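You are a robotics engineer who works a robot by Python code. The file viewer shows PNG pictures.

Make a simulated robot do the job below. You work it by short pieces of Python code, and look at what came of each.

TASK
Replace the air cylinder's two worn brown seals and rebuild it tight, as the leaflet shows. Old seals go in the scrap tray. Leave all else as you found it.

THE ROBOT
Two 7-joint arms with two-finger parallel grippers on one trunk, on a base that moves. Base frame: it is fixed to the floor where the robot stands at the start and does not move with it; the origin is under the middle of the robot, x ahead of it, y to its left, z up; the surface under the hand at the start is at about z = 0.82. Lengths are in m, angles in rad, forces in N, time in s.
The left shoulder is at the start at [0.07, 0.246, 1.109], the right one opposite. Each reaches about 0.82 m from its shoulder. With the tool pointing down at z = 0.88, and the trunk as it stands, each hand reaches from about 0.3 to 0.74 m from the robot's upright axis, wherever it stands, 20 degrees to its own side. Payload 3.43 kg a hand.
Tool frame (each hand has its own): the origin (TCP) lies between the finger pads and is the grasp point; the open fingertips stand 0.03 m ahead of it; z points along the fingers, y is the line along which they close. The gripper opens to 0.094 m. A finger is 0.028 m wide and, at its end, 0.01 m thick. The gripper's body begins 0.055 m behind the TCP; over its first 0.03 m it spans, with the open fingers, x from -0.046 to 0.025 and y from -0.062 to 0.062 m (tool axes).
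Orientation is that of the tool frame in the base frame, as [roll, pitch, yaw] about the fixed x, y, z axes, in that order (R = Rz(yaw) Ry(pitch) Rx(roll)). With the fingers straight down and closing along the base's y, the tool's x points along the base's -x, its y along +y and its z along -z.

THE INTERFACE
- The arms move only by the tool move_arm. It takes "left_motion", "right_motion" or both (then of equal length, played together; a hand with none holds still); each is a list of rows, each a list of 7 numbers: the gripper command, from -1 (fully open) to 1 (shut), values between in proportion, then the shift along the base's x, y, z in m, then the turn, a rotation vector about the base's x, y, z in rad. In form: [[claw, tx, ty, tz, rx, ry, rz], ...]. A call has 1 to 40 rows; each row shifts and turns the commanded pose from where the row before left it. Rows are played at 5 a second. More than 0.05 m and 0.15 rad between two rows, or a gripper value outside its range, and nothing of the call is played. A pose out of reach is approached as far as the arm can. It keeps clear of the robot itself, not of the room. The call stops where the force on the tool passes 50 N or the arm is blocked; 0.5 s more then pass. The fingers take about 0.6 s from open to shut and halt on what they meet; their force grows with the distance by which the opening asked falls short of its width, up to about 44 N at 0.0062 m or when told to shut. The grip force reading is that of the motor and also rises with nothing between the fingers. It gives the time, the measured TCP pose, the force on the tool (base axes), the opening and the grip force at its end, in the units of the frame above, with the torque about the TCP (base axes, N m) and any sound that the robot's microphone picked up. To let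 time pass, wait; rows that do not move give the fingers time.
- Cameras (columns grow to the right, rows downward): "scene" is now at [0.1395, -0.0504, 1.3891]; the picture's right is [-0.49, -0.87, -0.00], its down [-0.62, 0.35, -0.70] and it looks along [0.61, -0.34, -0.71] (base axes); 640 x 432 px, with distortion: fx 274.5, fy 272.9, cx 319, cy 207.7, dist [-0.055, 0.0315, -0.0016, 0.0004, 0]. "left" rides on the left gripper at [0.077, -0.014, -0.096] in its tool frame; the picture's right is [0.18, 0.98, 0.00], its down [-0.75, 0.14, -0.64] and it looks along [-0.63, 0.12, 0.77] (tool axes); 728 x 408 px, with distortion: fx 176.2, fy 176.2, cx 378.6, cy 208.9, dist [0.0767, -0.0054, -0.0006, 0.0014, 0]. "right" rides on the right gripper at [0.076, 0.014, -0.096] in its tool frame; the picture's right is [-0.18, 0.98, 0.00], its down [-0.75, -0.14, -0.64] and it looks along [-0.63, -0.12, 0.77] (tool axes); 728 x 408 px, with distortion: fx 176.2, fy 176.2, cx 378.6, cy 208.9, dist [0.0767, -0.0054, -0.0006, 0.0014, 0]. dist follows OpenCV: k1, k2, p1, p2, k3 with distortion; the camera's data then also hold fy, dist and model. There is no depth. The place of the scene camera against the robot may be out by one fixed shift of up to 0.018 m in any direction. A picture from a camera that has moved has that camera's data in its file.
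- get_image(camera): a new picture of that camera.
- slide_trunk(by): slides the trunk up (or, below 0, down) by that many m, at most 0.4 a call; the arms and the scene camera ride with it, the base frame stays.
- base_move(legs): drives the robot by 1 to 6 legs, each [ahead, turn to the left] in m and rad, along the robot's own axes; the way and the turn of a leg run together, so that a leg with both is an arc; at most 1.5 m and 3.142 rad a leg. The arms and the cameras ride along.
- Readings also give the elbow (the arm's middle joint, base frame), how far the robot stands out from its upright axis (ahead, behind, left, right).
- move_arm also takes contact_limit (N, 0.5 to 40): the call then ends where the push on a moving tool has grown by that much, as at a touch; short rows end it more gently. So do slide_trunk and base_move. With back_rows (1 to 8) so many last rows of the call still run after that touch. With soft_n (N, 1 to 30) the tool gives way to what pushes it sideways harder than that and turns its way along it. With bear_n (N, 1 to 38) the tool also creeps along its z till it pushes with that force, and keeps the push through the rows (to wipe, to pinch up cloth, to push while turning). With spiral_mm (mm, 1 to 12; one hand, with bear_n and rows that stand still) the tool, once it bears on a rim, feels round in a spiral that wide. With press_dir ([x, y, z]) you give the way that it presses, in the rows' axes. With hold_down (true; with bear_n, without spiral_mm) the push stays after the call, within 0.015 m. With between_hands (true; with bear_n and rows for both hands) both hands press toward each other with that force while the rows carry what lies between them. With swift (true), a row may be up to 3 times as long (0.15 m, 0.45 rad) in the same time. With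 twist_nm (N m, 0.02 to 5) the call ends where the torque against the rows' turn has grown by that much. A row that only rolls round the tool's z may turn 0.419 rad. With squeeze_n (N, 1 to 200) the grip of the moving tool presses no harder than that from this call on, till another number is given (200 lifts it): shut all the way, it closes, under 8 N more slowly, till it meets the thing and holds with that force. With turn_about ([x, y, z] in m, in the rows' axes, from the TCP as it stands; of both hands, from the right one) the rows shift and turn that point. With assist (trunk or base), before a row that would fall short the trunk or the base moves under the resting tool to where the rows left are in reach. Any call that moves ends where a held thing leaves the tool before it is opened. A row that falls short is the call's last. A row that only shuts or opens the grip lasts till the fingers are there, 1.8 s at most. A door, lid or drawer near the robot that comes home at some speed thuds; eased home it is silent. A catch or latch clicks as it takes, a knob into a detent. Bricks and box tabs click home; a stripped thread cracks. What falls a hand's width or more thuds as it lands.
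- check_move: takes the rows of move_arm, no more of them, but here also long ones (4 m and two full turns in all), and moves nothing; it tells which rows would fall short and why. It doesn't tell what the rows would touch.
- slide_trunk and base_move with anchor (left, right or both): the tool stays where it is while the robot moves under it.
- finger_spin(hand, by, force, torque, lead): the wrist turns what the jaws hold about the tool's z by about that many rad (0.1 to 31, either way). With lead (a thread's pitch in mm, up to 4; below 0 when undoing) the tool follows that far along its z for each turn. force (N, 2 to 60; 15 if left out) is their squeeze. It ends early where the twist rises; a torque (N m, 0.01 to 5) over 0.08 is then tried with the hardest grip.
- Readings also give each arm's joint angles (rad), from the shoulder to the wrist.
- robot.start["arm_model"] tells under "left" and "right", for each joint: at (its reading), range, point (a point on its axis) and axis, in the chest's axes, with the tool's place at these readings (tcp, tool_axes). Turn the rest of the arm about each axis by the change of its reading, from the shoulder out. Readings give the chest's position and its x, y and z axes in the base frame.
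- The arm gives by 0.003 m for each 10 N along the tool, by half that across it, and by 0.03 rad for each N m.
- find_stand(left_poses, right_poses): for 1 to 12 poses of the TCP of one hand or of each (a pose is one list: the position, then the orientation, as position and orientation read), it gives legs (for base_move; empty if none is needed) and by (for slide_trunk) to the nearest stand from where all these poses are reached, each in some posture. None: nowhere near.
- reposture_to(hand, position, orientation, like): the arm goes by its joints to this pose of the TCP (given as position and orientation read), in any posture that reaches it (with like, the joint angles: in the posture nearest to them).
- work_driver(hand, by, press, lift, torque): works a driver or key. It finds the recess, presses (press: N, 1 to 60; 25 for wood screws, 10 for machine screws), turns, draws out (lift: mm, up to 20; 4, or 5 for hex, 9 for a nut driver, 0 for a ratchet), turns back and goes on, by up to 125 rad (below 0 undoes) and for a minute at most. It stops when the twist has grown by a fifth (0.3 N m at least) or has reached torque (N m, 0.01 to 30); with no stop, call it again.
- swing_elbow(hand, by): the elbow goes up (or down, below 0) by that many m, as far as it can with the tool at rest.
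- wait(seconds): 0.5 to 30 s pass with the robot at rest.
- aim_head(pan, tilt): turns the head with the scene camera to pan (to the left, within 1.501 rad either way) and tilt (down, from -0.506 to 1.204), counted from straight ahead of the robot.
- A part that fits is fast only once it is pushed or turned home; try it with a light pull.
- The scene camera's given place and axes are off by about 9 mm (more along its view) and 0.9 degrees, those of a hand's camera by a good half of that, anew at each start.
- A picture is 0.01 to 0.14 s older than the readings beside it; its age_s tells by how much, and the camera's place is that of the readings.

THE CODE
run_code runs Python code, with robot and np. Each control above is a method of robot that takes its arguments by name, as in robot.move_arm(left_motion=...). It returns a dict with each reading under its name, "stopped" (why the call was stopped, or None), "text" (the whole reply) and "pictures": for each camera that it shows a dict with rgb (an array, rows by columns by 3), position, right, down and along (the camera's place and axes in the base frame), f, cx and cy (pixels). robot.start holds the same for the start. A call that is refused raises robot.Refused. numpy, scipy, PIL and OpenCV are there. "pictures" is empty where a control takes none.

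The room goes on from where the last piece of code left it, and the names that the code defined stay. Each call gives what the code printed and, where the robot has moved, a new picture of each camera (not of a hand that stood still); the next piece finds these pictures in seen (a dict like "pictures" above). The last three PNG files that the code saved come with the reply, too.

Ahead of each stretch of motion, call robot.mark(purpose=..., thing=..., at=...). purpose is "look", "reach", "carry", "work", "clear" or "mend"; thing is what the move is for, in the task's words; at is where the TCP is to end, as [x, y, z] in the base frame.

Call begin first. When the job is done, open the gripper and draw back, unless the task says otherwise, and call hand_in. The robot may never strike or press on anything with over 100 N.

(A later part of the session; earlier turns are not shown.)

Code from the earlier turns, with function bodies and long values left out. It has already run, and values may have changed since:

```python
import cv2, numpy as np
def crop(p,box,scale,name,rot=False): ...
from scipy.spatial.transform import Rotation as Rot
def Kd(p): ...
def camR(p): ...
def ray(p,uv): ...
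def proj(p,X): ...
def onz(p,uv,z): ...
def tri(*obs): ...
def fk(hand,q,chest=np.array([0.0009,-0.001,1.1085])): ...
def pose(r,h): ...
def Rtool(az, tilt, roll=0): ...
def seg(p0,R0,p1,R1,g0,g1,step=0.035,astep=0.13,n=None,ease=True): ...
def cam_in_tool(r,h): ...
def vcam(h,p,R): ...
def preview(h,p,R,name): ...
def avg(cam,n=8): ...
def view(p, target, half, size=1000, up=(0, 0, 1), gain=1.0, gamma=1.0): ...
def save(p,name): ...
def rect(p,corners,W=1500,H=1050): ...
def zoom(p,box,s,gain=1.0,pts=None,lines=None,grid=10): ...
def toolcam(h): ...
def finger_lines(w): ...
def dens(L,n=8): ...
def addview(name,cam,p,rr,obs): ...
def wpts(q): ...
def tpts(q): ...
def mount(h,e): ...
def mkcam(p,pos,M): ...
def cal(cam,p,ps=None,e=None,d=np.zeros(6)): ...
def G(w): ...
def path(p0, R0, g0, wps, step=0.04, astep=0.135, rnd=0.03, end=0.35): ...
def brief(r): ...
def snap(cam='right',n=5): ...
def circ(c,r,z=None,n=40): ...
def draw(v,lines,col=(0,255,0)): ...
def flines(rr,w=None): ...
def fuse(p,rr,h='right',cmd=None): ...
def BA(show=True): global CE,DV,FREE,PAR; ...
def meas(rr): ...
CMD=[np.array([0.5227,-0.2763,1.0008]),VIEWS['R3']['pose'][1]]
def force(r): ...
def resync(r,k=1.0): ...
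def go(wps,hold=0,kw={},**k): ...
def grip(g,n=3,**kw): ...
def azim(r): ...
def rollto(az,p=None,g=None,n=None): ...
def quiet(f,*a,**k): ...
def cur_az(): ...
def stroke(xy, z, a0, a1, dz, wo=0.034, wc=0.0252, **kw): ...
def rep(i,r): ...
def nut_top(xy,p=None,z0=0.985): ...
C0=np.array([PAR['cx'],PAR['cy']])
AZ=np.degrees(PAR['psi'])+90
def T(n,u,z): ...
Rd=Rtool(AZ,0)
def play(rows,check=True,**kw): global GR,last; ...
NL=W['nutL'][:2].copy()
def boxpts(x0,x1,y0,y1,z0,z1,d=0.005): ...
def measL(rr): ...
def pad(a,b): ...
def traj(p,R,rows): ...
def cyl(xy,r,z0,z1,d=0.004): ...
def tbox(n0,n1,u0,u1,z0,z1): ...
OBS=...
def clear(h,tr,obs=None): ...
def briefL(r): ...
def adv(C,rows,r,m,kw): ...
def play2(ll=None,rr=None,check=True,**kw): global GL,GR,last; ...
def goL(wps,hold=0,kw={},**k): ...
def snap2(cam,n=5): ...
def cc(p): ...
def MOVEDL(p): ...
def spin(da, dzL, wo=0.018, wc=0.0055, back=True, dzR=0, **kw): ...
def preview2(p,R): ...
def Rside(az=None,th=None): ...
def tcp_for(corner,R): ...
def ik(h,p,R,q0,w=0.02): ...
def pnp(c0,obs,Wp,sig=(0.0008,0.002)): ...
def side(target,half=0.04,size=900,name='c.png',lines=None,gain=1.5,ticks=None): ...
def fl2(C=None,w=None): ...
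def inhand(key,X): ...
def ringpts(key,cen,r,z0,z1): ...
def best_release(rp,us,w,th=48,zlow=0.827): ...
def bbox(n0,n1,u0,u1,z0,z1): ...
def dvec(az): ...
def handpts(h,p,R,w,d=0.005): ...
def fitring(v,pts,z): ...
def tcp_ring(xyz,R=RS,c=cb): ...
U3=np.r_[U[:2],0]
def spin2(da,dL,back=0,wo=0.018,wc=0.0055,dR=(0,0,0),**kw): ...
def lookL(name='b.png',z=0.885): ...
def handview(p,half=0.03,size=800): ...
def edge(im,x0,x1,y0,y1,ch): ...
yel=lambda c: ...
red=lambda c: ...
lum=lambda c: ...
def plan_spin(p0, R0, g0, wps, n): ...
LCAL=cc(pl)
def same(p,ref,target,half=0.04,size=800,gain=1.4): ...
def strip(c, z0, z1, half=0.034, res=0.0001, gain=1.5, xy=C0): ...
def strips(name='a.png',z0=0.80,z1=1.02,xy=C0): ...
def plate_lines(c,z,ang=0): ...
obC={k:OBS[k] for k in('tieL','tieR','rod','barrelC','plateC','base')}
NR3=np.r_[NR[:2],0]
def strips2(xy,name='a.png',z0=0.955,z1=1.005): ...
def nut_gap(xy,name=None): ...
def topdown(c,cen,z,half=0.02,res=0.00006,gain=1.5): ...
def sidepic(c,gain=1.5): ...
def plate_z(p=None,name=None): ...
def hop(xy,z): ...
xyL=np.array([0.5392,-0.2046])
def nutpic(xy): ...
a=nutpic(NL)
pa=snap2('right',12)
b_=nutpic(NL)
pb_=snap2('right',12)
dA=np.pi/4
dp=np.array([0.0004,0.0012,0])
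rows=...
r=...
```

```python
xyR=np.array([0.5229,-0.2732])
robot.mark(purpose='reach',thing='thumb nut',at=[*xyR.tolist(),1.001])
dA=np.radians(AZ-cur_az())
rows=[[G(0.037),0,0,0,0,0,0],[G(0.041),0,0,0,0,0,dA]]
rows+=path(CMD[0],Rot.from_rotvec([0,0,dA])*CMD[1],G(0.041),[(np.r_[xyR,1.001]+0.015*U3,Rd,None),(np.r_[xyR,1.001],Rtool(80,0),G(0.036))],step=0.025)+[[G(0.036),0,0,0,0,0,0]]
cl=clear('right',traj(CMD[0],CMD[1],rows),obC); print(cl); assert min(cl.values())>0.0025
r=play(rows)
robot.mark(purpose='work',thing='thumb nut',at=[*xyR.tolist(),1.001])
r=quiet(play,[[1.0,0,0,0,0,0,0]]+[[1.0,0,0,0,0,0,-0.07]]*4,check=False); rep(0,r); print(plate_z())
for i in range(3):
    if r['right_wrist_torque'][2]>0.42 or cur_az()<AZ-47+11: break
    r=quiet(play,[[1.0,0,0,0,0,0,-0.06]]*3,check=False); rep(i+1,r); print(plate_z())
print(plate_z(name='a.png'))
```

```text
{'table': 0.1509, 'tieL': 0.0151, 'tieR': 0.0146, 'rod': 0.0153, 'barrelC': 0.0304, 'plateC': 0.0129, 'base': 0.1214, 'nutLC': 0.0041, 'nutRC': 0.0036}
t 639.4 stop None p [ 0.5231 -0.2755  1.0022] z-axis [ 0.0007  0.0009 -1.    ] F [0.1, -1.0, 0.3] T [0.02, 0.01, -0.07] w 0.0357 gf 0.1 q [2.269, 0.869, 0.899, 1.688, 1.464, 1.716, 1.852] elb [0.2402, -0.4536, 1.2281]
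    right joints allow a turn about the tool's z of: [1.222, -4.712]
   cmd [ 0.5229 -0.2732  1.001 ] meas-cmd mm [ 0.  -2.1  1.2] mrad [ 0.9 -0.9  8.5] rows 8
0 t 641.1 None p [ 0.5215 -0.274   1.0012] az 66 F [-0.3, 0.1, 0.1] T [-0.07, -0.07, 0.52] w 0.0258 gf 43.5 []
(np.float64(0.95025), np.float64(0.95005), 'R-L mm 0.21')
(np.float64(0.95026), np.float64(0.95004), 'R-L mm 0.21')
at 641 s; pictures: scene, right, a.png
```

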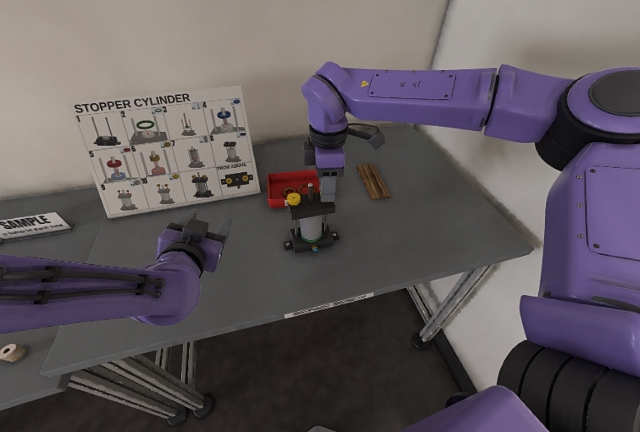

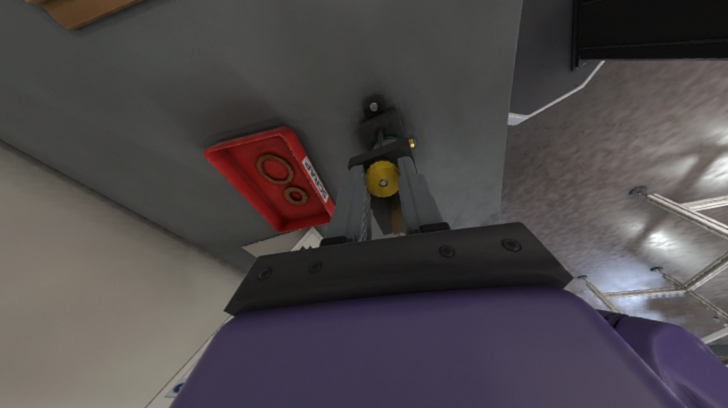

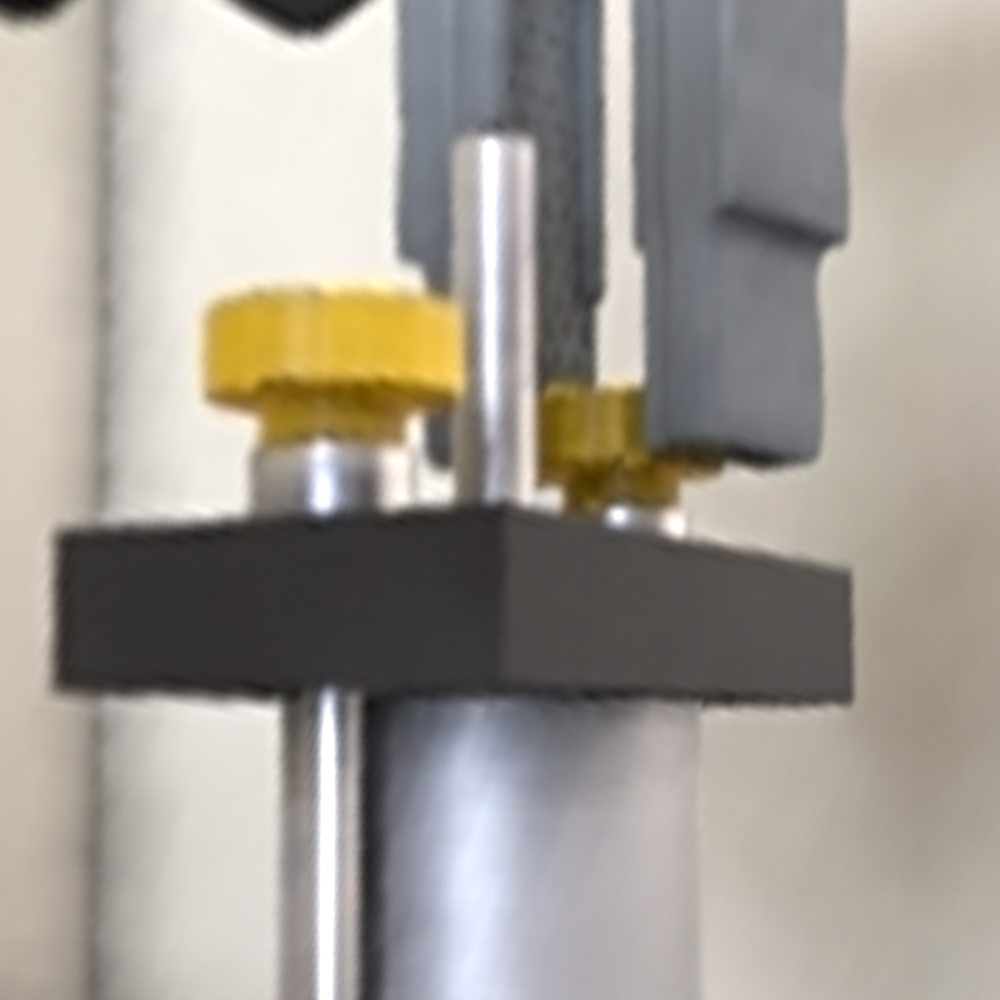

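```python
endR=np.array([0.46,-0.37,1.09])
robot.mark(purpose='clear',thing='air cylinder',at=endR.tolist())
rows=[[G(0.038),0,0,0,0,0,0]]*2+path(CMD[0],CMD[1],G(0.038),[(np.r_[CMD[0][:2],1.06],None,G(0.05)),(endR,None,-1.0)],step=0.035,rnd=0.02)+[[-1.0,0,0,0,0,0,0]]
cl=clear('right',traj(CMD[0],CMD[1],rows),obC); print(cl); assert min(cl.values())>0.003
r=play(rows); print(plate_z())
pl,vl=side([*C0[:2],0.925],0.11,1000,'a.png',lines=[],gain=1.4)
sc=snap('scene',8); save(zoom(sc,(240,140,440,310),5,gain=1.3,grid=0),'b.png')
s0=robot.start['pictures']['scene']; save(np.hstack([s0['rgb'],sc['rgb']]),'c.png')
```

```text
{'table': 0.151, 'tieL': 0.052, 'tieR': 0.0161, 'rod': 0.0162, 'barrelC': 0.0305, 'plateC': 0.013, 'base': 0.1215, 'nutLC': 0.0409, 'nutRC': 0.0051}
t 643.6 stop None p [ 0.4603 -0.3713  1.09  ] z-axis [-0.0003 -0.0043 -1.    ] F [-0.8, 0.3, -0.1] T [-0.04, -0.03, 0.0] w 0.0936 gf 0.0 q [2.679, 1.124, 0.723, 1.768, 1.29, 2.087, 1.782] elb [0.1532, -0.4981, 1.2272]
    right joints allow a turn about the tool's z of: [1.222, -4.712]
   cmd [ 0.46 -0.37  1.09] meas-cmd mm [ 0.4 -1.3  0.1] mrad [-4.9 -1.2 10.8] rows 10
(np.float64(0.95017), np.float64(0.94997), 'R-L mm 0.20')
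at 644 s; pictures: scene, right, a.png, b.png, c.png
```

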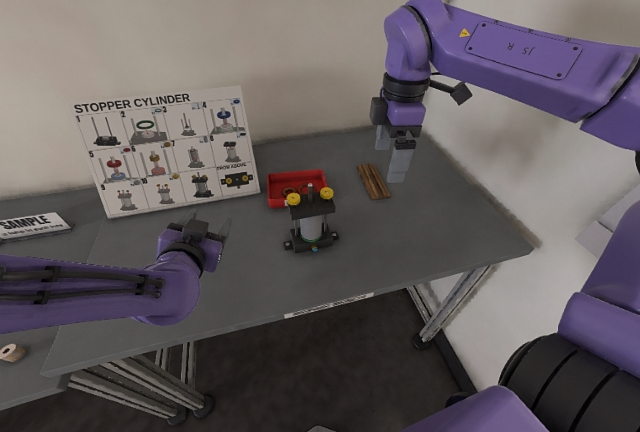

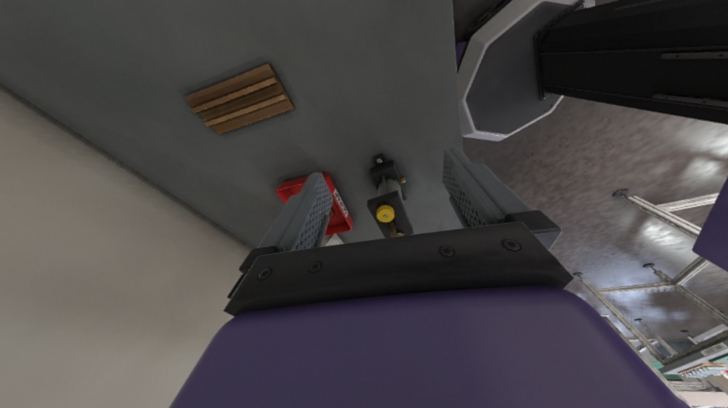

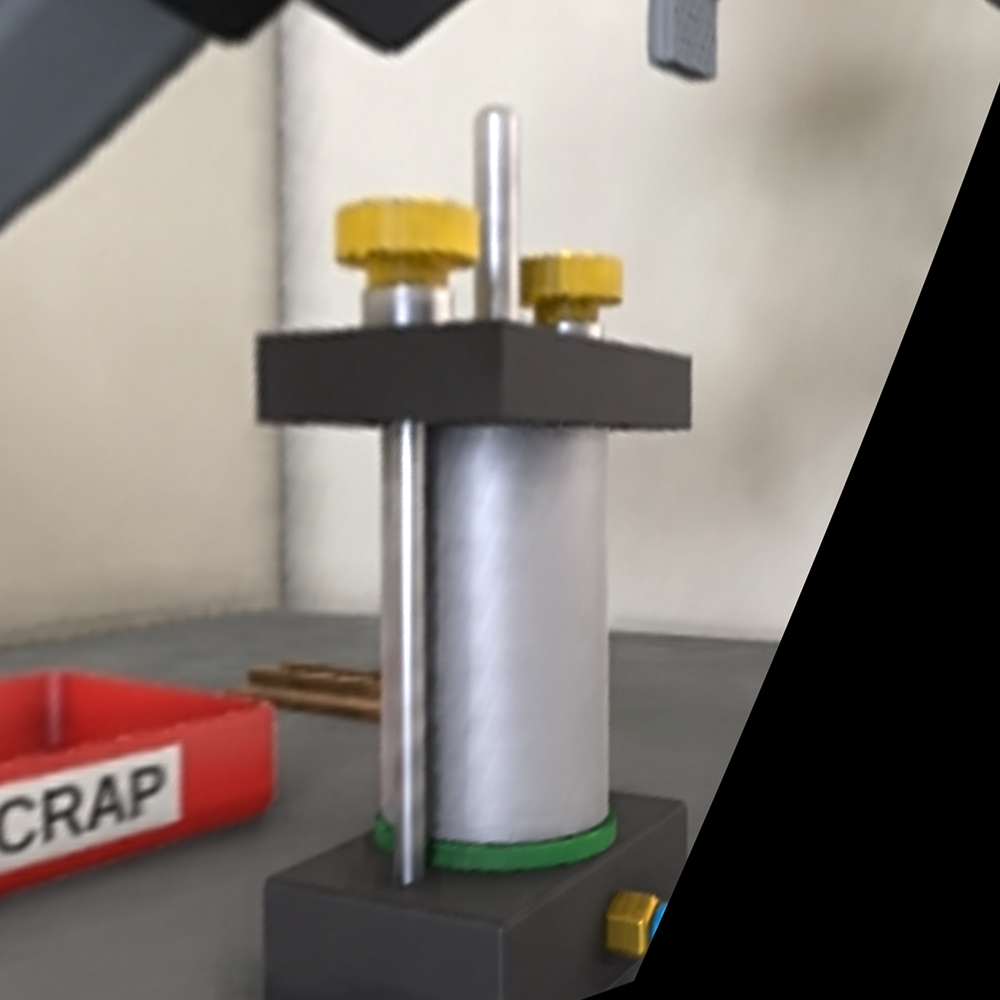

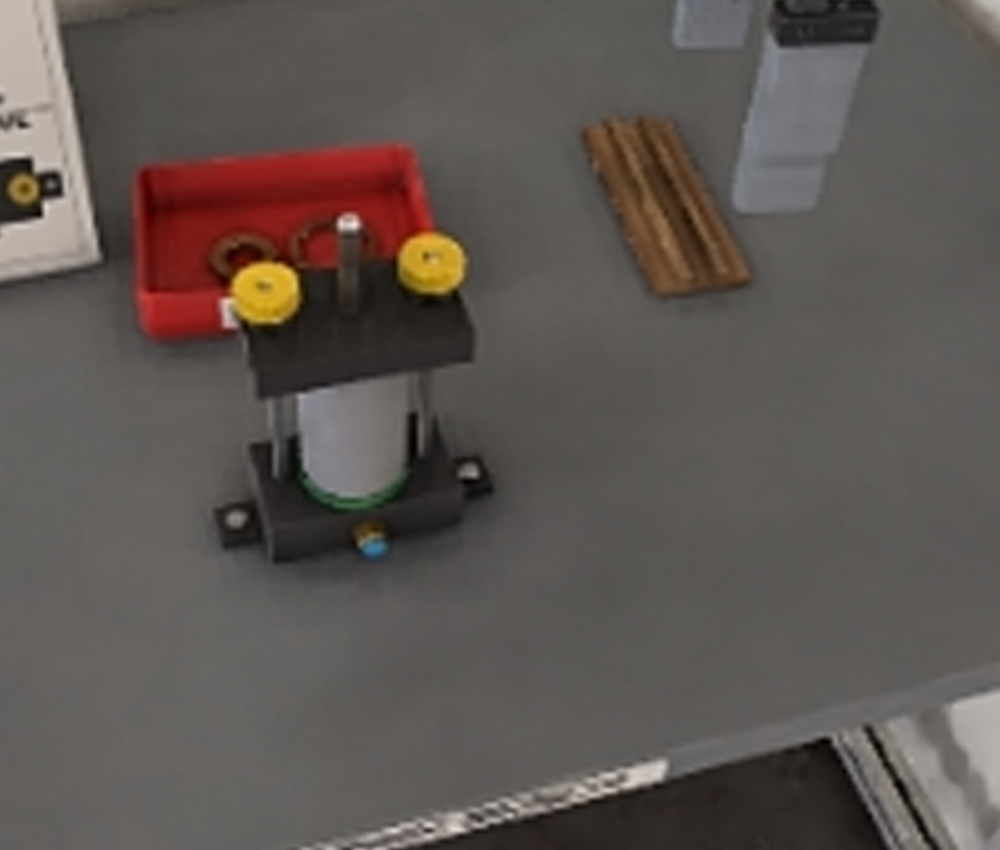

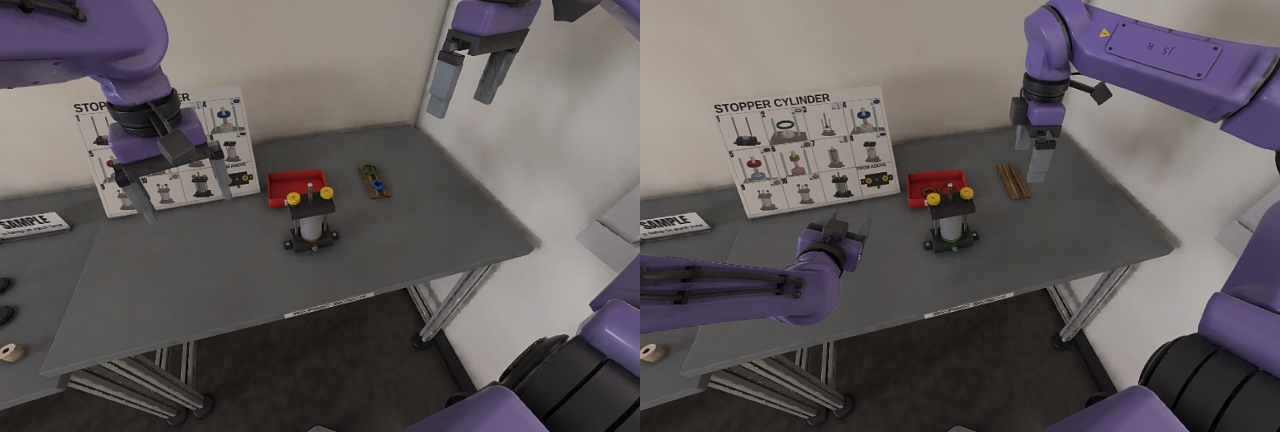

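Request:
hand_in()

```text
Handed in.
```

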